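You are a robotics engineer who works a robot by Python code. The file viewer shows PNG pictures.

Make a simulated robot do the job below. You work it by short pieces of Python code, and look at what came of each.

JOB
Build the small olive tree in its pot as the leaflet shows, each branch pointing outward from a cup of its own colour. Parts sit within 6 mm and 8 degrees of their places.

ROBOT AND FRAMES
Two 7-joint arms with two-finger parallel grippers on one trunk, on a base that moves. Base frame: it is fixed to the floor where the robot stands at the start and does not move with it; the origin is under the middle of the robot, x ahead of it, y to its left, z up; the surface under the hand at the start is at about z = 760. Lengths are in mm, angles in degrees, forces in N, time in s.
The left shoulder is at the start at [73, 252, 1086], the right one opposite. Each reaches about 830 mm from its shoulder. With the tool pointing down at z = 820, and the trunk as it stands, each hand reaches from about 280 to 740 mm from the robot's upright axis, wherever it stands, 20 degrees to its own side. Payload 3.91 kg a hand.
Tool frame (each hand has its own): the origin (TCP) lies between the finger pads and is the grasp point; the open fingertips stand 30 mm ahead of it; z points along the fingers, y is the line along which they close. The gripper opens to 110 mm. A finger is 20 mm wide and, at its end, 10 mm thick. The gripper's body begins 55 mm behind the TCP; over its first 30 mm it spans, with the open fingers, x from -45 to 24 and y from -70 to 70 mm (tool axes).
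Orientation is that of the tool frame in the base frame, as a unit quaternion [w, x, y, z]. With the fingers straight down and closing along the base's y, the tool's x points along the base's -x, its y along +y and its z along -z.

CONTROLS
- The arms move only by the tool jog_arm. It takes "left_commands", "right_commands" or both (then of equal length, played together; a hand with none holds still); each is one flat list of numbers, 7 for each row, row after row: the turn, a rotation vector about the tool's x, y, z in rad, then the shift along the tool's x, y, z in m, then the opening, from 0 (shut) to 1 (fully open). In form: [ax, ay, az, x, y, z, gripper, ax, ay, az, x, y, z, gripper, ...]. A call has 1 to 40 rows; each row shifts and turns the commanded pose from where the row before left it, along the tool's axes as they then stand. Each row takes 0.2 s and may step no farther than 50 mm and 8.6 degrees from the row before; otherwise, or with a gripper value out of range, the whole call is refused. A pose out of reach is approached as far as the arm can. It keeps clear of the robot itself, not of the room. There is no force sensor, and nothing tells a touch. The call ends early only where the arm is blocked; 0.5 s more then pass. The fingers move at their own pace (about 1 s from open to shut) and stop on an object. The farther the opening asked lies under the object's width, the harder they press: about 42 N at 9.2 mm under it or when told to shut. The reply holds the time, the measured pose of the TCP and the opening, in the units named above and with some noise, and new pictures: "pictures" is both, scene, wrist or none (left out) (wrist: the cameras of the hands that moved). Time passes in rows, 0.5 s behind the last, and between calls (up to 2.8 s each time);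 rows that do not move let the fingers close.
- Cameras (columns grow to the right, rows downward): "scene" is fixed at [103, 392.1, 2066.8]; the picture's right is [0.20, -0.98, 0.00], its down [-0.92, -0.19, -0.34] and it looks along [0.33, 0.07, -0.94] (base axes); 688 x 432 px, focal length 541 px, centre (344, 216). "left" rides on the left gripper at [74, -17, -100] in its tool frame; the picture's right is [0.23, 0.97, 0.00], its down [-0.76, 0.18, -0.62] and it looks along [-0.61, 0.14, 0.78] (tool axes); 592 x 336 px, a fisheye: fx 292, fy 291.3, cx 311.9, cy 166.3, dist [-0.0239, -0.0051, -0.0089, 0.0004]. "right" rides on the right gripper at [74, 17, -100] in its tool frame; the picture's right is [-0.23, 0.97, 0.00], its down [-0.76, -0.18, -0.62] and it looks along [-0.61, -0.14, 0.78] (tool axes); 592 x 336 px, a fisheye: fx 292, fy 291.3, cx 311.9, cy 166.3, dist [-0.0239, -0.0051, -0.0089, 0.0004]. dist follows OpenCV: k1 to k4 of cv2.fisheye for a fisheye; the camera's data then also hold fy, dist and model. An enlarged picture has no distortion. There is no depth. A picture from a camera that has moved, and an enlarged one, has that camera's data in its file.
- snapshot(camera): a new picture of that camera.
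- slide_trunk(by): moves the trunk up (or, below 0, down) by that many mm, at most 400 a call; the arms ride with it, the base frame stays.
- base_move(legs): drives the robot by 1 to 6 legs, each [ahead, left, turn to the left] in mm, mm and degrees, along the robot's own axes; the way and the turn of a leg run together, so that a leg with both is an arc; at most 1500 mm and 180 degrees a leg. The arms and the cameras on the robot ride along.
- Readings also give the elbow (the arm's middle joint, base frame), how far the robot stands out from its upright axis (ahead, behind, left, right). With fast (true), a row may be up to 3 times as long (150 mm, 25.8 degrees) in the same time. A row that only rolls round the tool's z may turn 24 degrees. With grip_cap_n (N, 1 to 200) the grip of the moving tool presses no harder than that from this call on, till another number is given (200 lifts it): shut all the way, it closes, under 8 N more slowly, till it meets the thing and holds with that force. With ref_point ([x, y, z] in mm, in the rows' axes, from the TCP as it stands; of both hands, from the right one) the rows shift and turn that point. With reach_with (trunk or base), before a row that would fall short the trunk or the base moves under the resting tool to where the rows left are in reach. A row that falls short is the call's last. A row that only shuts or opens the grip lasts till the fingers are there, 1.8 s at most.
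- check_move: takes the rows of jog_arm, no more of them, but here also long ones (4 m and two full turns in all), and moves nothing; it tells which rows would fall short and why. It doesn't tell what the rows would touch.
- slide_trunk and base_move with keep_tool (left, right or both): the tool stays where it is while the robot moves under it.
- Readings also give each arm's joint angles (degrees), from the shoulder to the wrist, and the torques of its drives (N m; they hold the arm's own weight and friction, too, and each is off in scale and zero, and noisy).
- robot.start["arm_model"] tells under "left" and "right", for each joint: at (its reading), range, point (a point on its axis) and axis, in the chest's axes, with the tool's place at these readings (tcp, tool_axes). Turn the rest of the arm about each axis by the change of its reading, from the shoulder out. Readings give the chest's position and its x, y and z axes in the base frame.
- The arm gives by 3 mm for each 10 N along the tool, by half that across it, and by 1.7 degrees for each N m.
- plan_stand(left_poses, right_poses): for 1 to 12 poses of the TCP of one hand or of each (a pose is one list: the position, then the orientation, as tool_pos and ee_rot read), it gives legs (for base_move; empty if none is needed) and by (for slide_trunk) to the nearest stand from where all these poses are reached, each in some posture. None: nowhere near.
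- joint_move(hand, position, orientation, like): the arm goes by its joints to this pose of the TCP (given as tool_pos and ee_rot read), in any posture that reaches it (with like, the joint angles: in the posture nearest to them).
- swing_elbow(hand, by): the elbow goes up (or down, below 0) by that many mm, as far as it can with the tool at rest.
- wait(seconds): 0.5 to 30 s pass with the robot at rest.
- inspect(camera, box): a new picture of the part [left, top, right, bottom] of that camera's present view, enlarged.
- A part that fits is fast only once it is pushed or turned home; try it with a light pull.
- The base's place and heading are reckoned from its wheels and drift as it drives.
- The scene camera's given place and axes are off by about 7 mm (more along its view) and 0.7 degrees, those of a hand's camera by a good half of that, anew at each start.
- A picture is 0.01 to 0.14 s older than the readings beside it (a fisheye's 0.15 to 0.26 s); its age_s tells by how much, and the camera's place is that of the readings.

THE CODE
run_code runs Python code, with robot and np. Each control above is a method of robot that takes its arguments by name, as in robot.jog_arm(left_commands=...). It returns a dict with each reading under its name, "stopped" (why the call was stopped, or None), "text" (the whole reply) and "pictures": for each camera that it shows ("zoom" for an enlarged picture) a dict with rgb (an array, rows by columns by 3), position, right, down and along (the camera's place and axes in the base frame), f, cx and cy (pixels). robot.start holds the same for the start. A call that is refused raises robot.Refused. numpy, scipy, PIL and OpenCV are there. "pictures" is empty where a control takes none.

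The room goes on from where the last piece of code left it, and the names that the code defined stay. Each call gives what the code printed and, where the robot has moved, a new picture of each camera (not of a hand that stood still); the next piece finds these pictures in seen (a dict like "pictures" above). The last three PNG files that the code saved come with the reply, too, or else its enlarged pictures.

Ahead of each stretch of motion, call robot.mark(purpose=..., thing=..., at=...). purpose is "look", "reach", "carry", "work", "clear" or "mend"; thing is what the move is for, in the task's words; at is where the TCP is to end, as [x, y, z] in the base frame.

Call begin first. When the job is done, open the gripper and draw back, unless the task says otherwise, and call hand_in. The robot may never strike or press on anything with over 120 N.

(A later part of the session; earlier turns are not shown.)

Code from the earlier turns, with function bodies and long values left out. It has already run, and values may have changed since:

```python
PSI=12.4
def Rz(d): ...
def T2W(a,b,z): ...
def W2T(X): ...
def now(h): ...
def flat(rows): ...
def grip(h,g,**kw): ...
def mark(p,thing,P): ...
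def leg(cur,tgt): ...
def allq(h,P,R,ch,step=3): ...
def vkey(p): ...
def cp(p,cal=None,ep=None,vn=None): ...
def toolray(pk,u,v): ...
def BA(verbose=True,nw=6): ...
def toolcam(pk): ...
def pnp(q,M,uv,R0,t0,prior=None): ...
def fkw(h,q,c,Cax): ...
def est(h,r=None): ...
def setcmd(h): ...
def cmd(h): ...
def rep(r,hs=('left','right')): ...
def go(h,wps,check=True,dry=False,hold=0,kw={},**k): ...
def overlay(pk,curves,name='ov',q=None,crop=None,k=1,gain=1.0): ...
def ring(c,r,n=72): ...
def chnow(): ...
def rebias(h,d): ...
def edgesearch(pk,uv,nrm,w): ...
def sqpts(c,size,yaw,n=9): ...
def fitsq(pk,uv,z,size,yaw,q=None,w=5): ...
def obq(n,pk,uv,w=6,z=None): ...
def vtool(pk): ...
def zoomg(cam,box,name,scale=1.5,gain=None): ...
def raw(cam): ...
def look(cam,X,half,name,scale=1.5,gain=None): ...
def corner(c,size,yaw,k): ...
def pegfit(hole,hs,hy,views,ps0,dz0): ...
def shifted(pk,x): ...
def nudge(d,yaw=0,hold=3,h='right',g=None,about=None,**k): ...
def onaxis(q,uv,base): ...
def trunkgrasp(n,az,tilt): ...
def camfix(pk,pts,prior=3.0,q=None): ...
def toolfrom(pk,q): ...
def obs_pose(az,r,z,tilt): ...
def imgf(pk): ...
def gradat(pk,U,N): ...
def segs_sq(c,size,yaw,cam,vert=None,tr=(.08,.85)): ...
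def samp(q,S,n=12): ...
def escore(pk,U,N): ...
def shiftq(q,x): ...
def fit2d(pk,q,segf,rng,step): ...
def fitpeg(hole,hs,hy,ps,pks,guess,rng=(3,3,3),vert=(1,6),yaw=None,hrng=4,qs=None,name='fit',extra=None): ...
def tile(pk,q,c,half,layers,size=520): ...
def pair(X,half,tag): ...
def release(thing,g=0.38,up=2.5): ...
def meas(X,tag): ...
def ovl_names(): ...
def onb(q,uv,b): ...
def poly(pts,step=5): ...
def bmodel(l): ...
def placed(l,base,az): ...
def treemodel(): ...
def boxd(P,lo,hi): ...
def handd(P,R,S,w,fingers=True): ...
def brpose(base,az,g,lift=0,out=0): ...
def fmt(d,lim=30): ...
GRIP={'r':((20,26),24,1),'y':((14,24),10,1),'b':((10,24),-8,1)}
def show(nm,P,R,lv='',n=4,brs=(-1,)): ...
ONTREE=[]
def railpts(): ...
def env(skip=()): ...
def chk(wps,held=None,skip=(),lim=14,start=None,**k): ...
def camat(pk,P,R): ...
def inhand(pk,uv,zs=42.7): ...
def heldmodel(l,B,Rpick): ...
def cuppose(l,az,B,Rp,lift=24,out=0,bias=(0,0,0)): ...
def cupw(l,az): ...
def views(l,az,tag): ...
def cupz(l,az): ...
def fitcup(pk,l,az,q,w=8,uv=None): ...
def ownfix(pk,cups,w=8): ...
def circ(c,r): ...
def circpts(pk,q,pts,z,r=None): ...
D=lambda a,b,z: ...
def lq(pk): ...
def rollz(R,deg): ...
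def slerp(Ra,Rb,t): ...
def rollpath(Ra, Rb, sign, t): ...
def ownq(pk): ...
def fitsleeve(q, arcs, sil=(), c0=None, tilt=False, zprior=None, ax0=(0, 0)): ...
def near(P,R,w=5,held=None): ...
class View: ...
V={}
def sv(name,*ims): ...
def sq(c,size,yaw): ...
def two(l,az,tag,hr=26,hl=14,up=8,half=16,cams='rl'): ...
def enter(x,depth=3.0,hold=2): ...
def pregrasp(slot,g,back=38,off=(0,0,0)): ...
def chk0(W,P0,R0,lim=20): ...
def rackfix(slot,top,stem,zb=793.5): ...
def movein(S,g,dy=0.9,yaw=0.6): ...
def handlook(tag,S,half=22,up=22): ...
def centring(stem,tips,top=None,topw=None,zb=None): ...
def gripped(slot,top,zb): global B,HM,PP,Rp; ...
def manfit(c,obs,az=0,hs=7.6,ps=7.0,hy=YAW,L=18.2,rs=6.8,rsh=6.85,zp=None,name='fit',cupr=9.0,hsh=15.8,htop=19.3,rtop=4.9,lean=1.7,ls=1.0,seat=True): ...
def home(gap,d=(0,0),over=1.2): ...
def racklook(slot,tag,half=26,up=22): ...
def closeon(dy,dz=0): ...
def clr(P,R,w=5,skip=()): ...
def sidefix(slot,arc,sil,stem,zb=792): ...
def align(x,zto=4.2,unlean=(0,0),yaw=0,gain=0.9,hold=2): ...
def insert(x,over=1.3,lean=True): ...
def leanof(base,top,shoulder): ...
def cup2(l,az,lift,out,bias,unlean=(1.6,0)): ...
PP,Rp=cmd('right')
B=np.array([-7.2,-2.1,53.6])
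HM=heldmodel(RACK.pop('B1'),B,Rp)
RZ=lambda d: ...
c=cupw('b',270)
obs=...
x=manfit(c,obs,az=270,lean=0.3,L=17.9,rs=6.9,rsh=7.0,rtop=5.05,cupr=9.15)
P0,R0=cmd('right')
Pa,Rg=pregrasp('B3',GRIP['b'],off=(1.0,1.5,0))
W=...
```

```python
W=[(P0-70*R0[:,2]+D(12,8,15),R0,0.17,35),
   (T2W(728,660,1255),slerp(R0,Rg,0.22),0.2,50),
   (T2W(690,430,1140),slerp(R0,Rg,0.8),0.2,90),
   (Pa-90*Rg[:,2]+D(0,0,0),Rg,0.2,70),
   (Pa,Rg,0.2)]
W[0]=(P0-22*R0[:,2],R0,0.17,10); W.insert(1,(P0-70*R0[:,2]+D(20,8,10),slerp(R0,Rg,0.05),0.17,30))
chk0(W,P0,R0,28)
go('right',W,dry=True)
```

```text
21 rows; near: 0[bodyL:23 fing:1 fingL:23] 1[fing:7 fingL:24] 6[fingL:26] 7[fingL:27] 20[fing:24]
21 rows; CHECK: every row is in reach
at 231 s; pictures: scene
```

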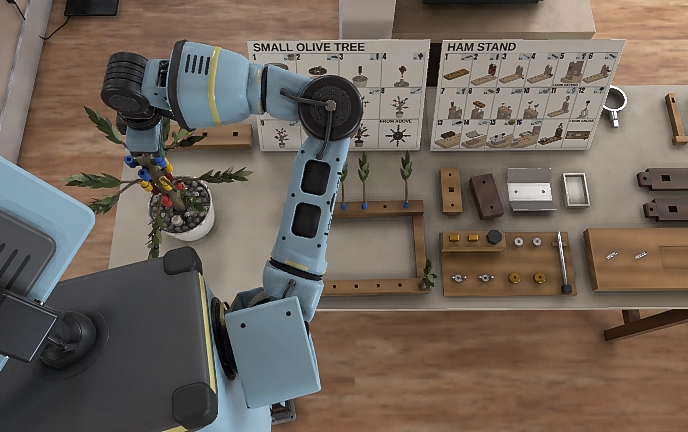

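```python
release('blue branch 1',0.15,1.0)
mark('reach','blue branch 2',Pa)
go('right',W,hold=2)
racklook('B3','73',half=28,up=16)
```

```text
None 16.8
23 rows
t 236.6 stopped None chest [77.1, 731.5, 1225.0]
right cmdtip [675.4  362.35 852.14] cam/rd/fk-cmd [-2.2 -2.8  2.2] [-3.3 -3.1  1.7] [-3.5 -1.8  1.7] rot [-0.24 -0.18  0.28] w 21.6 
   q [109.3, 84.8, -121.4, 120.0, 67.6, -60.8, 55.2] elb [ 450.  158. 1207.] tq [6.9, -0.47, 7.17, 1.6, 0.03, -0.31, 0.03]
at 237 s; pictures: scene, right, vr.png
```

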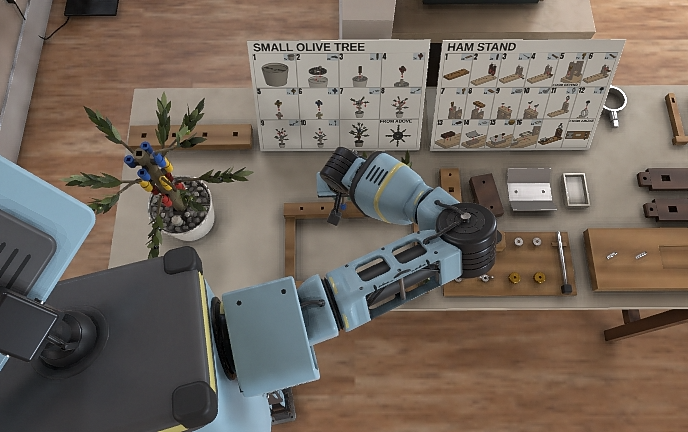

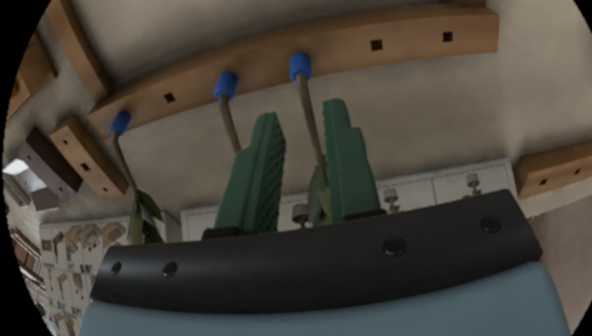

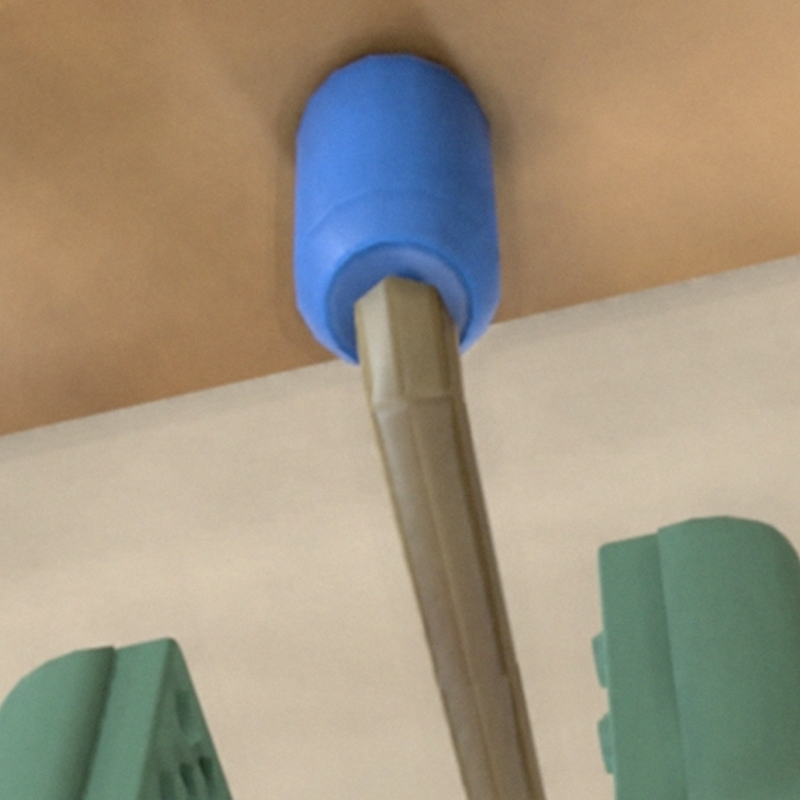

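```python
S=rackfix('B3',(399,304),[(418,405,27.5),(450,560,31.5),(503,790,35.5)],zb=792.3)
movein(S,GRIP['b'],dy=-0.4)
handlook('74',S)
```

```text
sleeve [ 4.06  3.91 -1.7 ]
 stem [ 2.9  0.5 27.5]
 stem [12.5  0.3 31.5]
 stem [29.5  0.1 35.5]
5 rows
t 237.8 stopped None chest [77.2, 731.6, 1224.9]
right cmdtip [681.23 363.32 814.81] cam/rd/fk-cmd [-1.3 -1.5  1. ] [-0.  -1.3  1.2] [-1.9 -1.3  1.1] rot [-0.28 -0.09  0.38] w 16.7 
   q [104.2, 80.2, -122.8, 115.1, 64.8, -54.5, 57.8] elb [ 475.  169. 1199.] tq [7.06, 0.57, 6.88, 1.11, 0.07, -0.09, -0.14]
at 238 s; pictures: scene, right, vr.png
```

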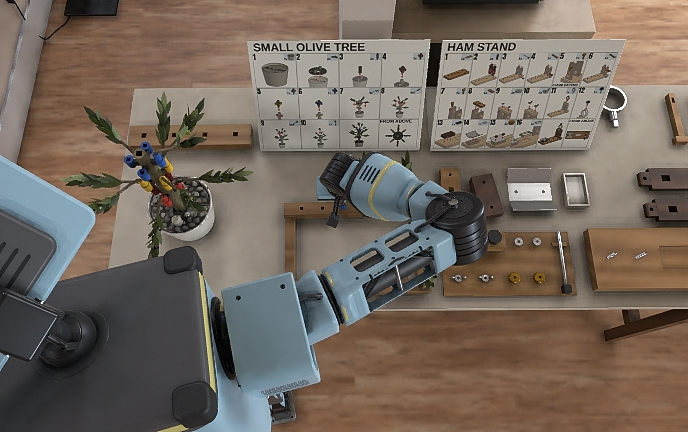

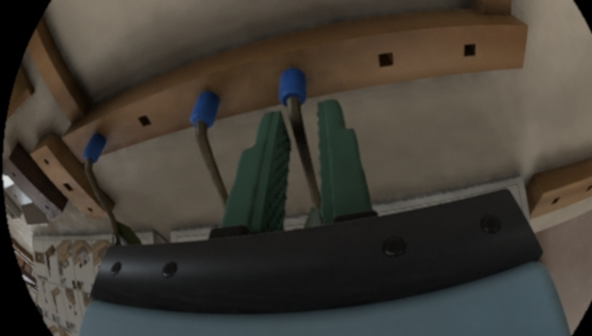

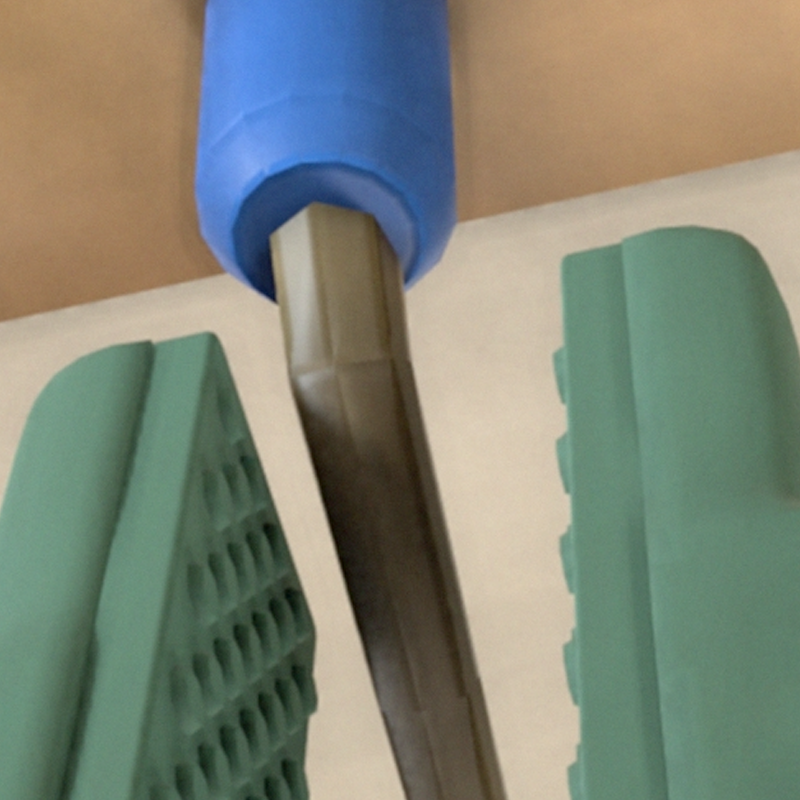

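```python
dy=centring([(351,370,27.5),(383,520,30.5),(432,700,33.3)],[(213,333),(564,257)],top=(326,238),zb=792.8)
closeon(dy-0.5,dz=-0.5)
handlook('75',S,half=24,up=13)
```

```text
tips [[  8.6 -11.8  30. ]
 [  8.6   7.6  30. ]] centre -2.14
 stem [ 8.2 -3.9 23.3]
 stem [ 0.2 -4.3 21.4]
 stem [-10.8  -4.4  20.1]
B [14.79 -4.59 50.15]
stem - centre -2.07
t 238.5 stopped None chest [77.2, 731.7, 1224.9]
right cmdtip [681.19 360.74 815.31] cam/rd/fk-cmd [-1.7  0.   1. ] [-2.   0.4  1.6] [-2.4  0.3  0.6] rot [-0.13 -0.19  0.32] w 5.3 
   q [104.2, 80.5, -122.8, 115.1, 65.0, -54.3, 57.3] elb [ 471.  171. 1201.] tq [7.05, 1.15, 7.38, 0.75, 0.04, -0.39, -0.03]
at 239 s; pictures: scene, right, vr.png
```

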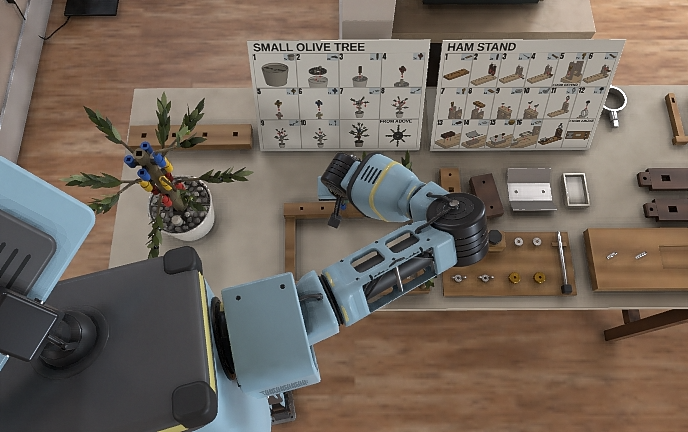

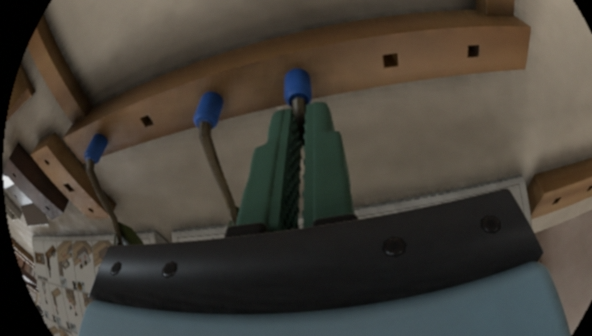

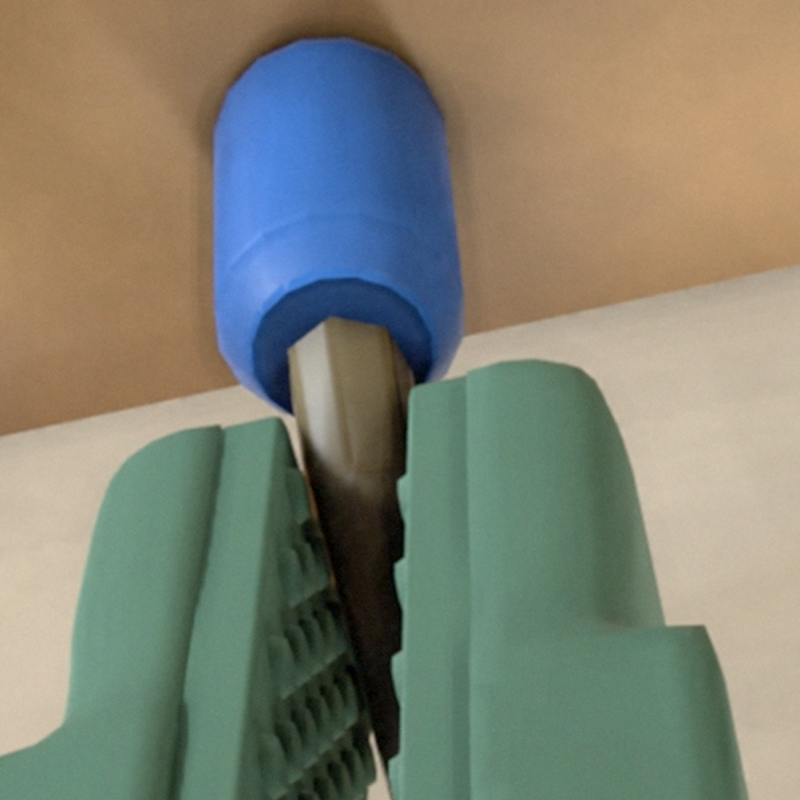

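```python
gripped('B3',(342,350),793)
ln=leanof([(216,125),(230,85),(262,55),(300,39),(345,37),(385,48),(420,74),(442,108)],[(288,408),(262,385),(252,355),(262,320),(295,290),(330,279),(360,278),(392,288),(420,311),(432,345),(428,372)],[(235,380),(217,335),(214,300),(240,255),(275,226),(315,214),(360,214),(405,228),(440,255),(464,300),(461,340)])
P,R=PP,Rp
bias=(-3.3,-2.5,0.3)
Pc,Rc=cup2('b',0,24,0.5,bias,unlean=(2.0,1.0))
Po,Ro=cup2('b',0,34,32,bias,unlean=(2.0,1.0))
print(W2T(Pc),W2T(Po))
W=[(P+[0,0,34],R,0,12),(P+D(20,10,200),R,0,90),(T2W(735,570,1225),slerp(R,Rc,0.6),0,90),(Po+D(8,-30,15),Rc,0,30),(Pc+D(12,0,2),Rc,0,10),(Pc,Rc,0)]
chk(W,held=HM,lim=30)
```

```text
B [13.87 -1.78 50.58]
B [16.46 -1.72 48.8 ] lean out/ccw [6.9 0.3] rms 0.17
[ 689.42  747.58 1186.1 ] [ 720.91  748.37 1196.1 ]
20 rows; near: 0[bumpL:25 fing:26 held:-7 heldL:25] 1[held:0 heldL:25] 2[held:24 heldL:27] 13[heldL:29] 14[heldL:19] 15[heldL:29] 17[held:14] 18[held:4] 19[held:2]
every row is in reach
at 239 s; pictures: scene
```

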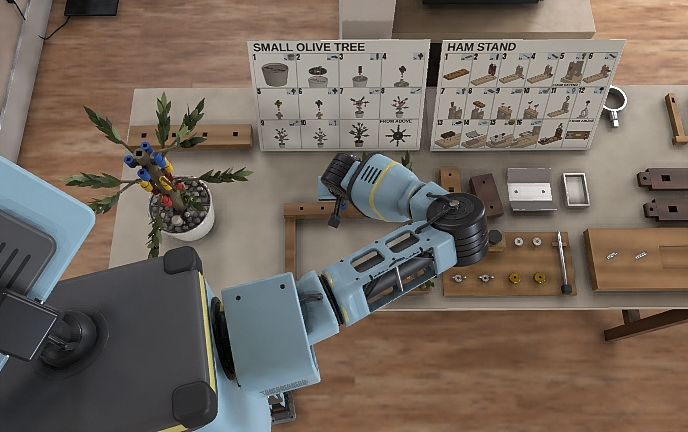

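```python
v=V['r']; px=lambda L:[v.px(*p) for p in L]
base=[(216,125),(230,85),(262,55),(300,39),(345,37),(385,48),(420,74),(442,108)]; top=[(288,408),(262,385),(252,355),(262,320),(295,290),(330,279),(360,278),(392,288),(420,311),(432,345),(428,372)]; sho=[(235,380),(217,335),(214,300),(240,255),(275,226),(315,214),(360,214),(405,228),(440,255),(464,300),(461,340)]
for hs,ht in ((15.8,19.3),(17,21),(18,22),(18,21.5)):
    x,e=fitsleeve(v.q,[(0,7.0,px(base)),(ht,5.0,px(top)),(hs,7.0,px(sho))],(),PP+Rp@B,tilt=True)
    print(hs,ht,'B',(Rp.T@(x[:3]-PP)).round(2),np.degrees(Rz(PSI).T@np.r_[x[3:5],0])[:2].round(1),np.sqrt((e**2).mean()).round(3))
```

```text
15.8 19.3 B [16.73 -1.61 47.9 ] [6.4 0.4] 0.155
17 21 B [15.75 -1.98 50.56] [4. 1.] 0.191
18 22 B [15.21 -2.18 52.07] [2.5 1.2] 0.173
18 21.5 B [15.44 -2.09 51.49] [3.  1.1] 0.11
at 239 s; pictures: none, as the robot has not moved
```

```python
HSH,HTOP=18.0,21.6
def leanof(base,top,shoulder):
    global B,HM
    v=V['r']; px=lambda L:[v.px(*p) for p in L]
    x,e=fitsleeve(v.q,[(0,7.0,px(base)),(HTOP,5.0,px(top)),(HSH,7.0,px(shoulder))],(),PP+Rp@B,tilt=True)
    ln=np.degrees(Rz(PSI).T@np.r_[x[3:5],0])[:2]; B=Rp.T@(x[:3]-PP); HM=heldmodel('b',B,Rp); print('B',B.round(2),'lean out/ccw',ln.round(1),'rms',np.sqrt((e**2).mean()).round(2)); return ln
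ln=leanof(base,top,sho)
bias=(-2.8,-2.5,0.3)
Pc,Rc=cup2('b',0,24.5,0.5,bias,unlean=(2.2,1.0))
Po,Ro=cup2('b',0,34,32,bias,unlean=(2.2,1.0))
W=[(P+[0,0,34],R,0,12),(P+D(20,10,200),R,0,90),(T2W(735,570,1232),slerp(R,Rc,0.6),0,90),(Po+D(8,-30,18),Rc,0,30),(Pc+D(12,0,2),Rc,0,10),(Pc,Rc,0)]
mark('carry','blue branch 2',Pc)
go('right',W,hold=3)
two('b',0,'76',hr=40,half=18,up=12)
```

```text
B [15.39 -2.11 51.62] lean out/ccw [2.9 1.1] rms 0.12
23 rows
t 243.2 stopped None chest [77.6, 731.8, 1224.7]
right cmdtip [ 695.34  748.56 1158.39] cam/rd/fk-cmd [-3.  -2.7  0.3] [-2.8 -1.9 -1.1] [-4.4 -1.5 -0.9] rot [-0.2   0.11  0.05] w 5.2 
   q [133.6, 22.7, -97.2, 98.3, 105.2, -88.7, 86.9] elb [ 617.  435. 1362.] tq [15.64, 1.09, 7.82, -2.92, 0.04, -0.26, -0.04]
at 243 s; pictures: scene, right, vr.png, vl.png
```

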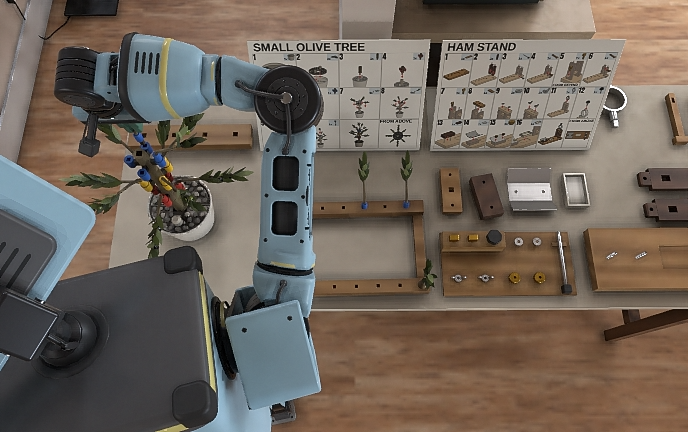

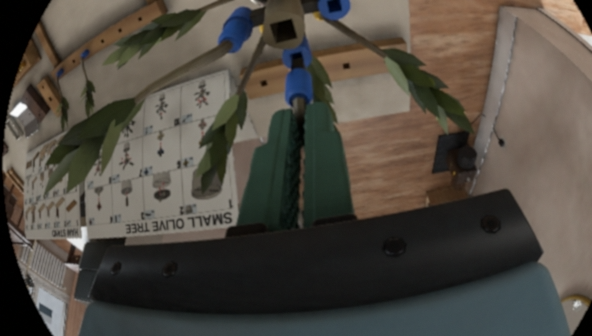

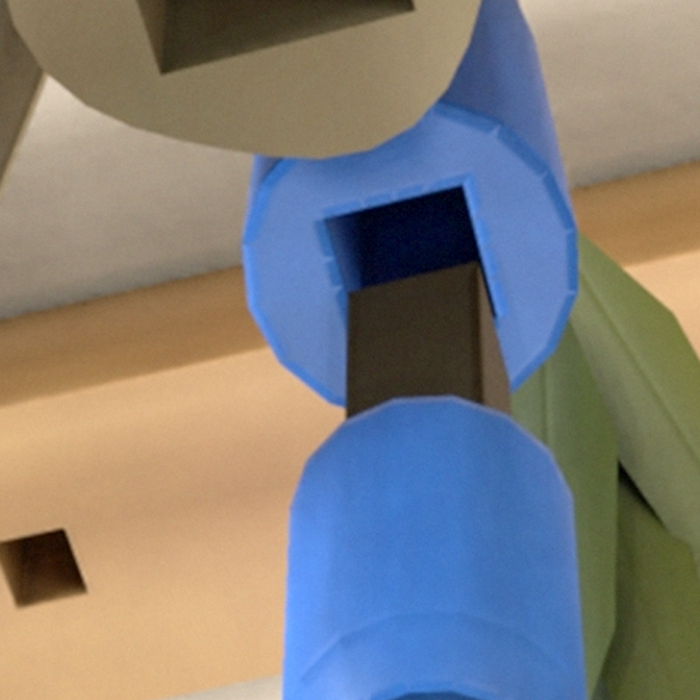

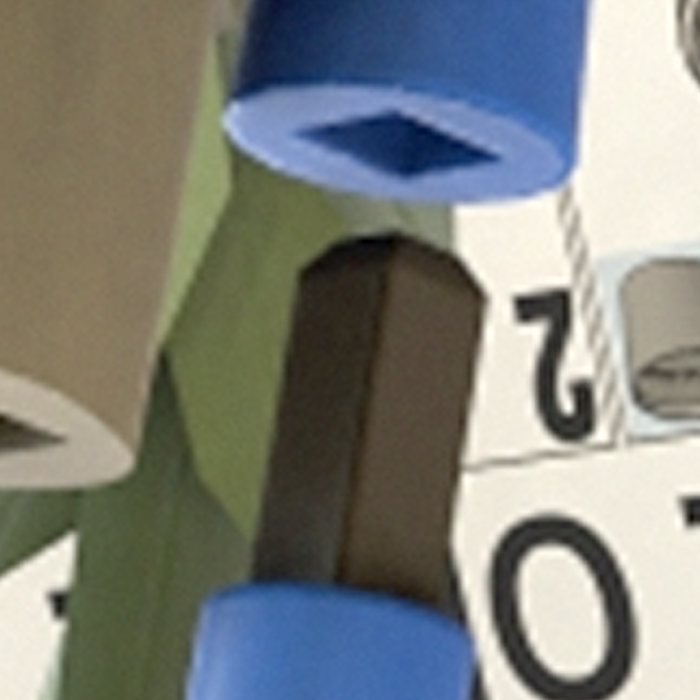

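```python
c=cupw('b',0)
KW=dict(lean=0.3,L=17.9,rs=6.95,rsh=7.0,rtop=5.05,cupr=9.1,hsh=HSH,htop=HTOP)
obs={'r':dict(hole=[(324,219),(463,185),(497,318)],cup=[(243,245),(262,185),(447,102),(500,124),(550,172),(577,235),(577,295),(552,355),(280,365),(250,305)],sil=[(347,320),(346,410),(497,335),(511,410)],tip=[(348,292),(479,262)],arc=[(293,500),(310,458),(348,420),(395,398),(450,395),(505,413),(548,448),(572,495)]),
 'l':dict(hole=[(297,133),(394,107),(503,155),(407,180)],sil=[(297,300),(252,570),(482,330),(449,540)],ridge=[(383,290),(337,575)],tip=[(301,274),(389,260),(488,298)],arc=[(202,600),(235,586),(295,582),(360,588),(425,605),(465,628)])}
x=manfit(c,obs,az=0,**KW)
```

```text
chamfer top - hole (a,b,z) [-0.02  0.77  7.73] sd [0.17 0.09 0.23] lean a,b [ 0.4 -1.1] yaw 1.1 L 18.1 r top/base/sh/cup [5.05 6.93 7.   9.15] cost 17.5 gap to seat 25.8
  r camera off [-2.1 -3.  -0.7]
  l camera off [-1.  -0.6 -0.6]
at 243 s; pictures: fit.png
```

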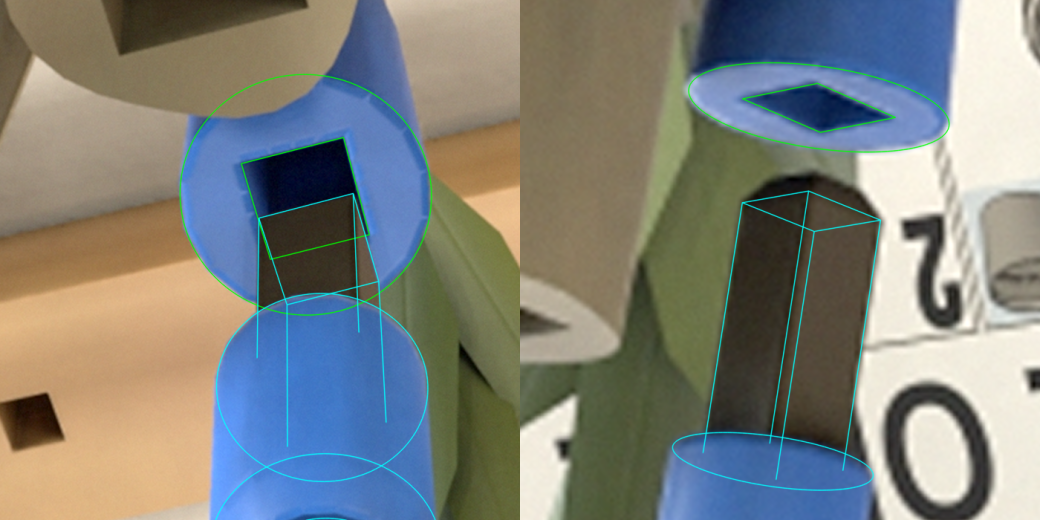

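```python
x2=x.copy(); x2[0]=-0.1; x2[1]=1.0
enter(x2,depth=2.5)
two('b',0,'77',half=20,up=6,cams='l')
```

```text
4 rows
t 244.1 stopped None chest [77.2, 731.6, 1224.7]
right cmdtip [ 695.44  747.56 1148.16] cam/rd/fk-cmd [-2.3 -2.1 -1.1] [-2.8 -2.1 -0.8] [-4.2 -1.3 -0.4] rot [-0.15  0.07  0.2 ] w 5.2 
   q [132.7, 23.0, -97.6, 99.2, 104.1, -87.9, 87.4] elb [ 619.  435. 1355.] tq [15.1, 0.59, 7.76, -3.27, 0.06, -0.29, -0.05]
at 244 s; pictures: scene, right, vl.png
```

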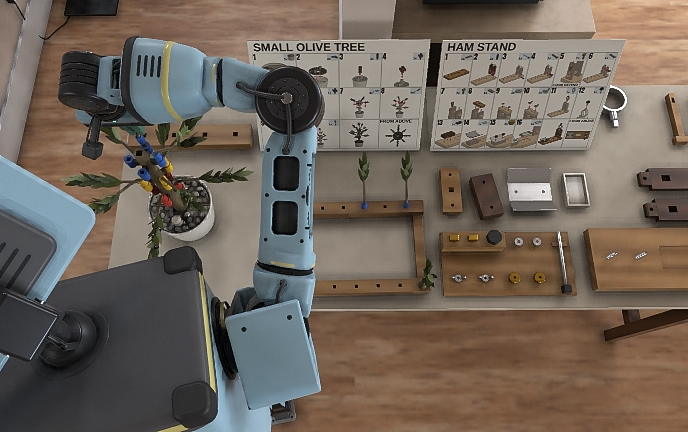

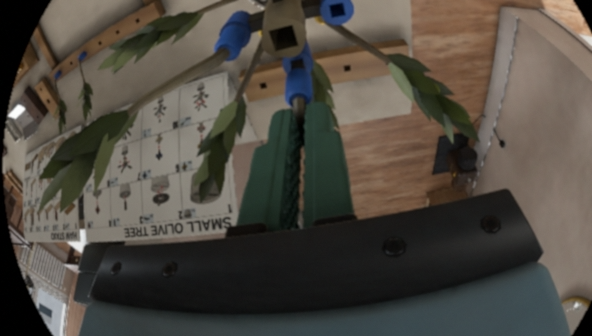

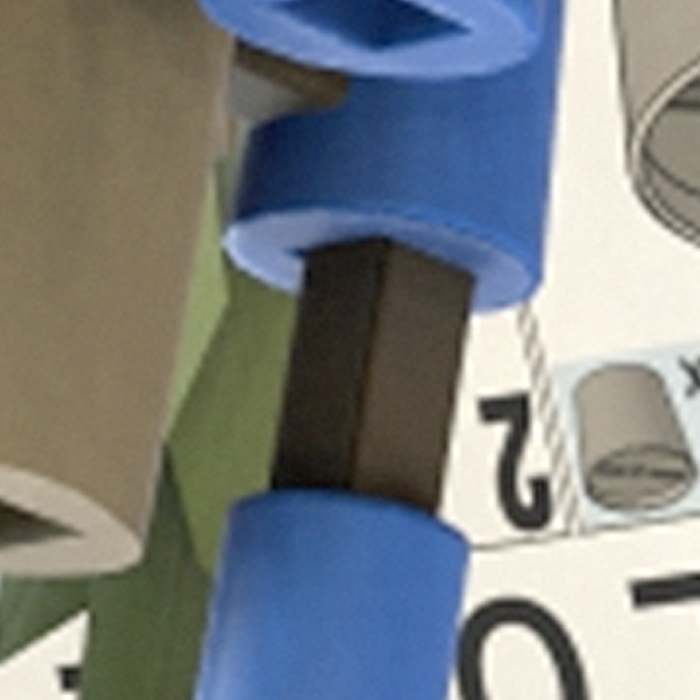

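```python
home(16.0,(-0.25,0.05),1.1)
two('b',0,'78',half=22,up=4,cams='l')
```

```text
4 rows
t 245.0 stopped None chest [77.1, 731.5, 1224.8]
right cmdtip [ 695.19  747.61 1131.06] cam/rd/fk-cmd [-1.9 -2.5  1.3] [-3.6 -2.1  1.6] [-4.3 -1.2  1.1] rot [-0.25  0.06  0.18] w 5.2 
   q [131.3, 23.2, -98.3, 100.4, 102.6, -86.6, 88.3] elb [ 622.  436. 1350.] tq [13.47, -0.21, 7.12, -2.36, 0.2, -0.27, -0.11]
at 245 s; pictures: scene, right, vl.png
```

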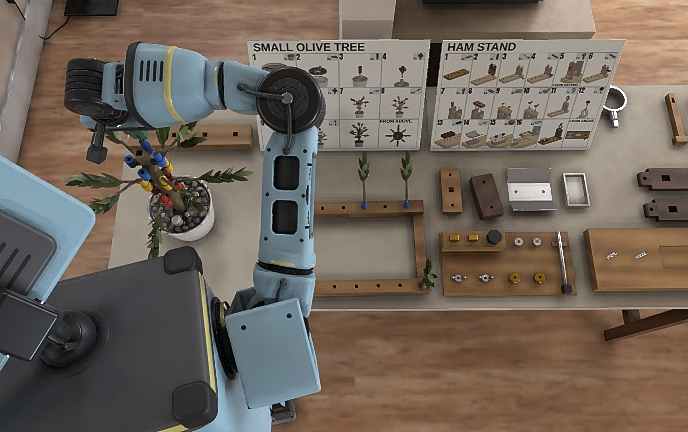

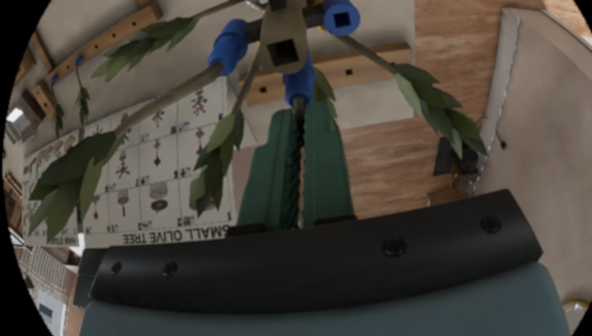

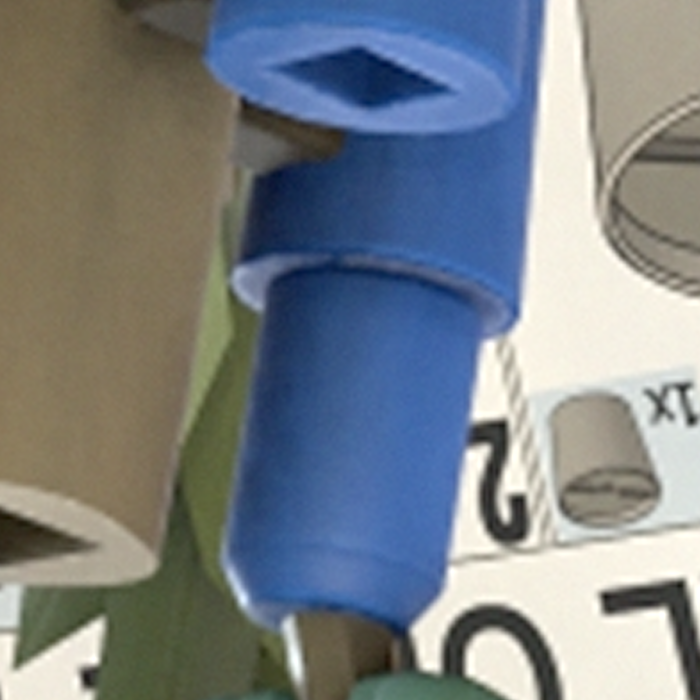

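```python
ONTREE.append(('b',0))
P0,R0=cmd('right')
biasF=np.array([-2.8,-2.0,1.5])
Pa,Rg=pregrasp('B4',GRIP['b'],off=(1.0,1.5,0))
W=[(P0-24*R0[:,2],R0,0.17,10),
   (P0-60*R0[:,2]+D(10,-25,10),R0,0.17,30),
   (T2W(730,620,1235),slerp(R0,Rg,0.3),0.2,50),
   (T2W(695,390,1130),slerp(R0,Rg,0.8),0.2,90),
   (Pa-90*Rg[:,2],Rg,0.2,70),
   (Pa,Rg,0.2)]
chk0(W,P0,R0,28)
go('right',W,dry=True)
```

```text
21 rows; near: 0[bodyL:24 bumpL:26 fing:4 fingL:25] 1[fing:10 fingL:25] 2[fing:27 fingL:26] 20[fing:24]
21 rows; CHECK: every row is in reach
at 245 s; pictures: scene
```

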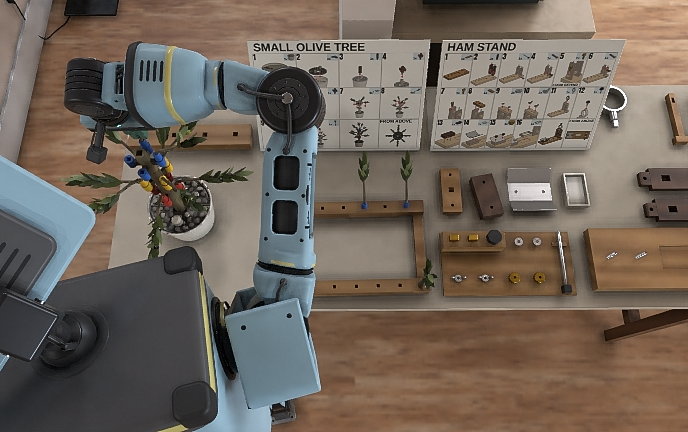

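```python
release('blue branch 2',0.15,1.2)
mark('reach','blue branch 3',Pa)
go('right',W,hold=2)
racklook('B4','79',half=28,up=16)
```

```text
None 16.4
23 rows
t 250.7 stopped None chest [81.1, 731.6, 1221.6]
right cmdtip [675.7  309.25 852.64] cam/rd/fk-cmd [-1.6 -2.1  2.1] [-2.1 -1.8  2.4] [-1.2 -2.9  2.1] rot [-0.46  0.07  0.26] w 22.5 
   q [106.6, 91.8, -116.2, 116.5, 71.2, -60.7, 43.6] elb [ 418.  141. 1201.] tq [4.67, -0.55, 7.97, 0.92, 0.0, -0.25, 0.15]
at 251 s; pictures: scene, right, vr.png
```

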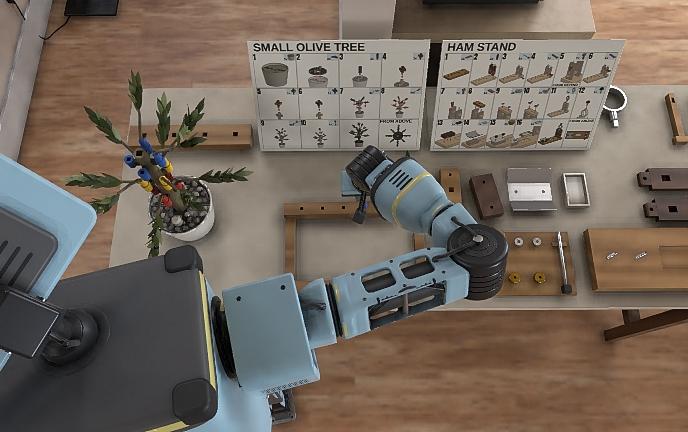

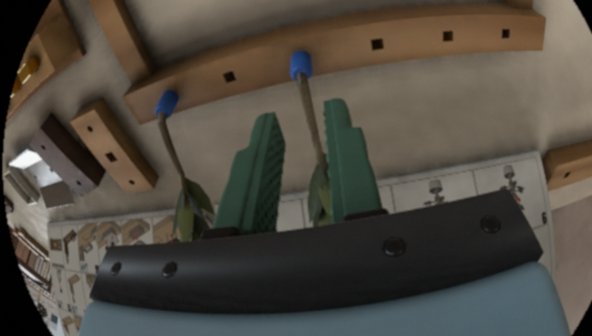

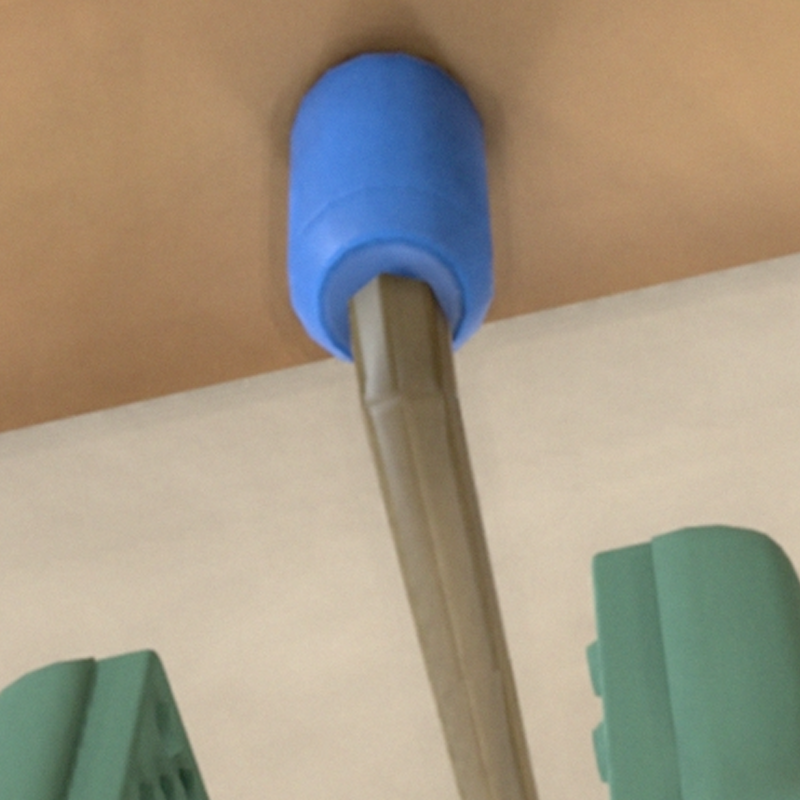

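```python
S=rackfix('B4',(392,301),[(411,402,27.5),(443,560,31.5),(496,790,35.5)],zb=792.5)
movein(S+[0,0,0.7],GRIP['b'],dy=-1.8)
handlook('80',S,half=24,up=15)
```

```text
sleeve [ 3.65  3.49 -1.5 ]
 stem [ 2.9  0.5 27.5]
 stem [12.7  0.3 31.5]
 stem [29.6  0.1 35.5]
5 rows
t 252.4 stopped None chest [77.9, 731.0, 1225.8]
right cmdtip [680.82 309.4  815.71] cam/rd/fk-cmd [-0.4 -3.6  1.3] [-1.2 -3.1  1.7] [-1.8 -2.9  2.4] rot [-0.41  0.24  0.32] w 16.3 
   q [101.7, 86.8, -119.3, 111.2, 69.2, -53.3, 45.6] elb [ 437.  152. 1199.] tq [5.92, 0.75, 6.62, 0.88, 0.08, -0.13, 0.05]
at 252 s; pictures: scene, right, vr.png
```

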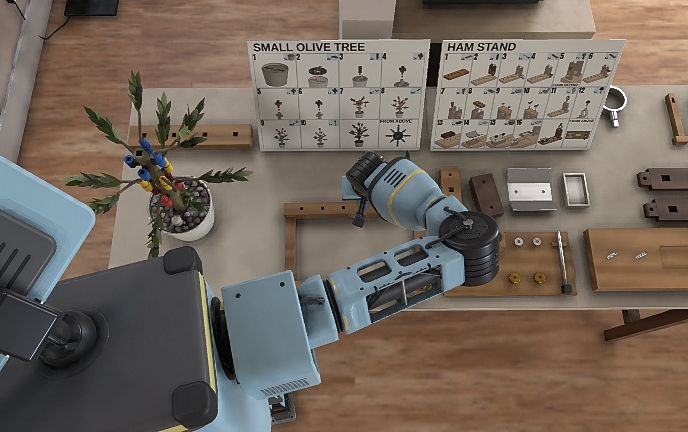

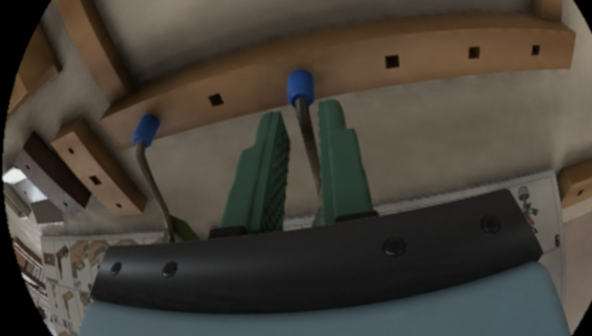

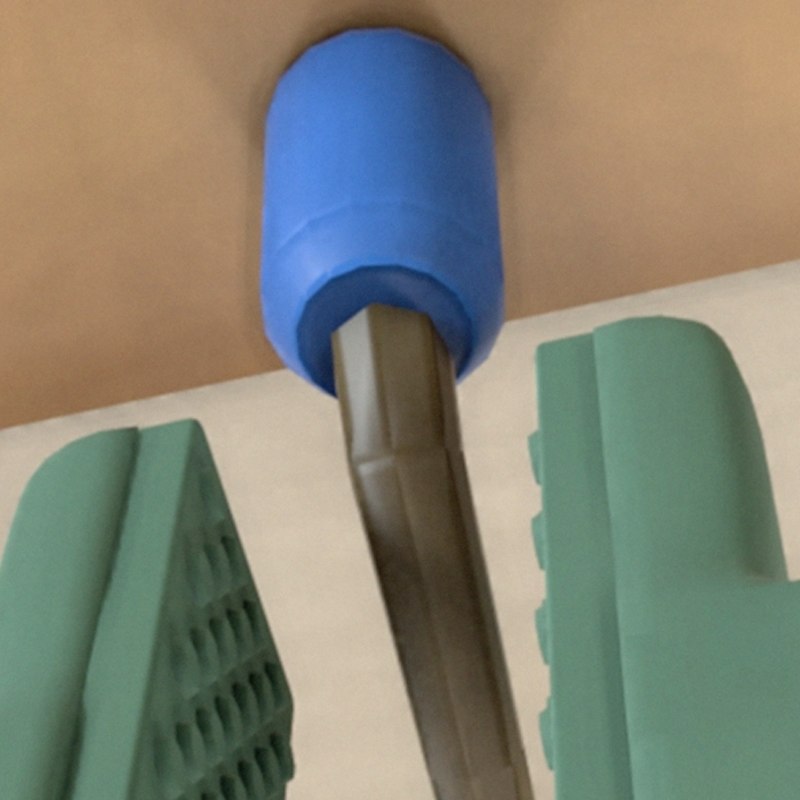

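```python
dy=centring([(407,460,27.5),(438,600,30.5),(480,780,33.3)],[(197,419),(538,346)],top=(385,337),zb=792.3)
closeon(dy-0.6,dz=0)
handlook('81',S,half=24,up=13)
```

```text
tips [[  8.7 -12.   30. ]
 [  8.6   7.8  30. ]] centre -2.13
 stem [ 6.  -0.3 25. ]
 stem [-2.  -0.5 23.1]
 stem [-14.   -0.9  22. ]
B [12.52 -0.78 51.88]
stem - centre 1.57
t 253.2 stopped None chest [77.9, 731.0, 1225.8]
right cmdtip [680.81 310.36 815.71] cam/rd/fk-cmd [-1.8 -3.1  2.8] [-1.7 -3.8  3.5] [-1.9 -2.9  3.5] rot [-0.51  0.32  0.29] w 5.0 
   q [101.8, 86.8, -119.2, 111.4, 69.2, -53.6, 45.7] elb [ 438.  153. 1200.] tq [6.45, -0.35, 7.01, 0.79, 0.1, -0.15, 0.04]
at 253 s; pictures: scene, right, vr.png
```

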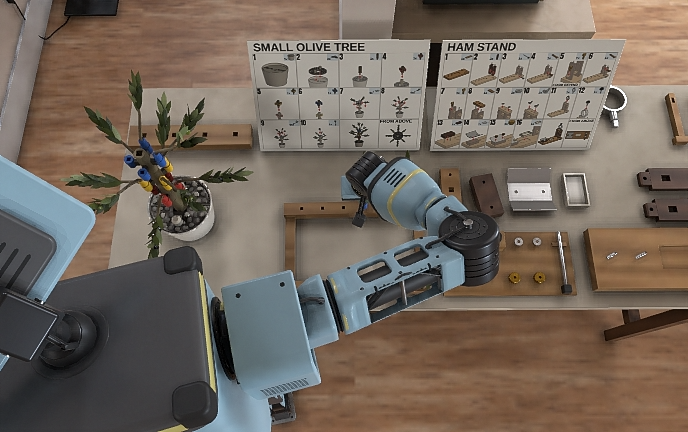

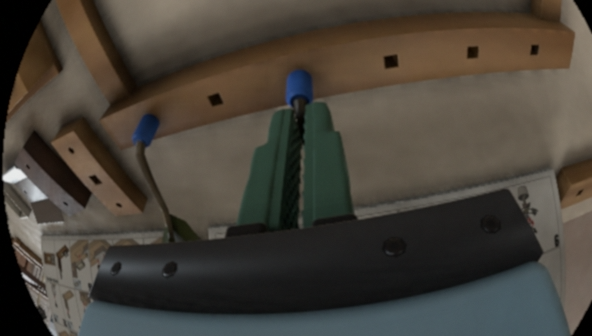

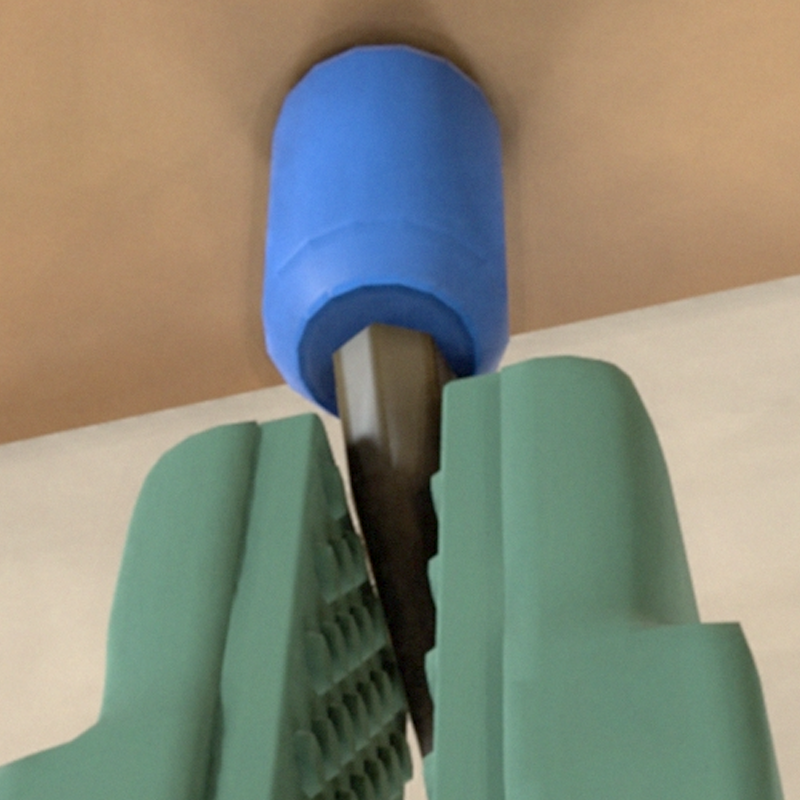

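```python
gripped('B4',(387,356),791.8)
ln=leanof([(273,130),(287,92),(318,62),(356,46),(402,44),(442,55),(477,81),(498,118)],[(333,411),(308,388),(298,358),(308,323),(340,294),(375,284),(404,284),(437,294),(463,317),(474,350),(472,372)],[(288,382),(266,338),(263,303),(285,260),(320,232),(360,220),(405,220),(450,234),(487,262),(509,305),(507,345)])
P,R=PP,Rp
bias=(-3.5,-3.0,0.8)
Pc,Rc=cup2('b',90,24,0.5,bias,unlean=(2.2,ln[1]*0.6))
Po,Ro=cup2('b',90,36,14,bias,unlean=(2.2,ln[1]*0.6))
print(W2T(Pc),W2T(Po))
RZ=lambda d: Rz(d)@Rp
W=[(P+[0,0,34],R,0,12),(P+D(-15,15,200),RZ(20),0,90),(T2W(590,500,1235),RZ(70),0,90),(T2W(595,740,1235),Rc,0,50),(Po+D(-8,0,8),Rc,0,20),(Pc,Rc,0)]
chk(W,held=HM,lim=30)
```

```text
B [12.25 -1.68 52.43]
B [13.7  -1.23 53.69] lean out/ccw [ 2.6 -1. ] rms 0.1
[ 652.48  779.9  1188.61] [ 652.13  793.4  1200.61]
23 rows; near: 0[fing:26 held:-8] 1[held:-1] 2[held:22] 12[heldL:13] 13[heldL:9] 14[heldL:16] 19[held:24] 20[held:19] 21[held:7] 22[held:2]
every row is in reach
at 253 s; pictures: scene
```

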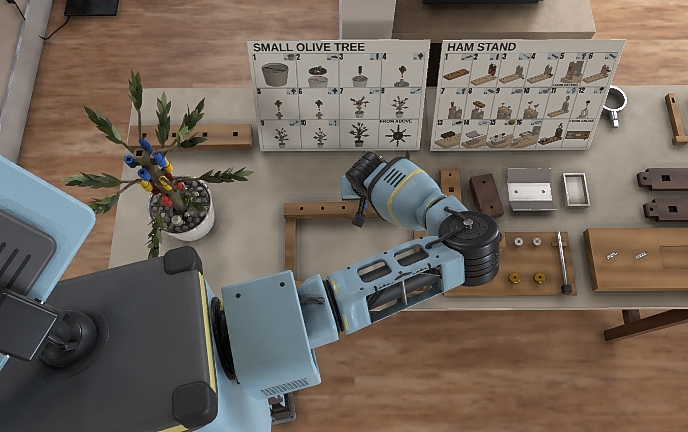

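```python
W=[(P+[0,0,34],R,0,12),(P+D(-15,15,200),RZ(22),0,90),(T2W(590,490,1255),RZ(80),0,90),(T2W(595,740,1240),Rc,0,50),(Po+D(-8,0,8),Rc,0,20),(Pc,Rc,0)]
chk(W,held=HM,lim=25)
```

```text
25 rows; near: 0[held:-8] 1[held:-2] 2[held:21] 22[held:18] 23[held:6] 24[held:2]
every row is in reach
at 253 s; pictures: scene
```

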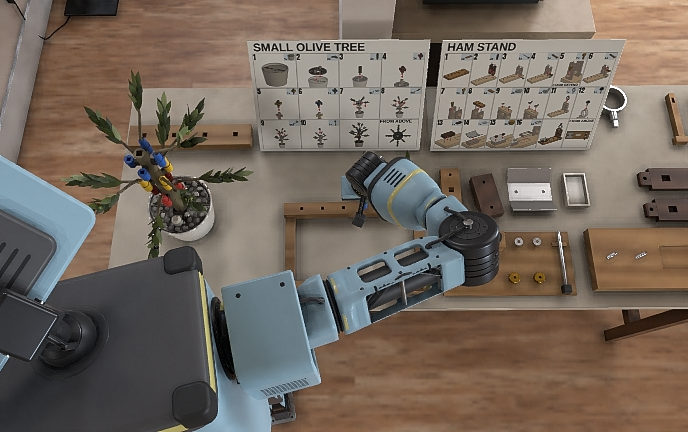

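```python
mark('carry','blue branch 3',Pc)
go('right',W,hold=3)
two('b',90,'82',hr=40,half=18,up=12)
```

```text
28 rows
t 258.9 stopped None chest [77.3, 729.3, 1227.5]
right cmdtip [ 652.65  785.22 1159.08] cam/rd/fk-cmd [-3.8 -3.9  1.6] [-3.6 -3.1  0.7] [-4.  -4.2  1.6] rot [-0.22 -0.1   0.08] w 5.0 
   q [128.1, 22.7, -90.4, 98.8, 110.7, -84.8, -0.3] elb [ 626.  439. 1338.] tq [15.76, 0.06, 7.94, -2.73, 0.18, -0.17, -0.03]
at 259 s; pictures: scene, right, vr.png, vl.png
```

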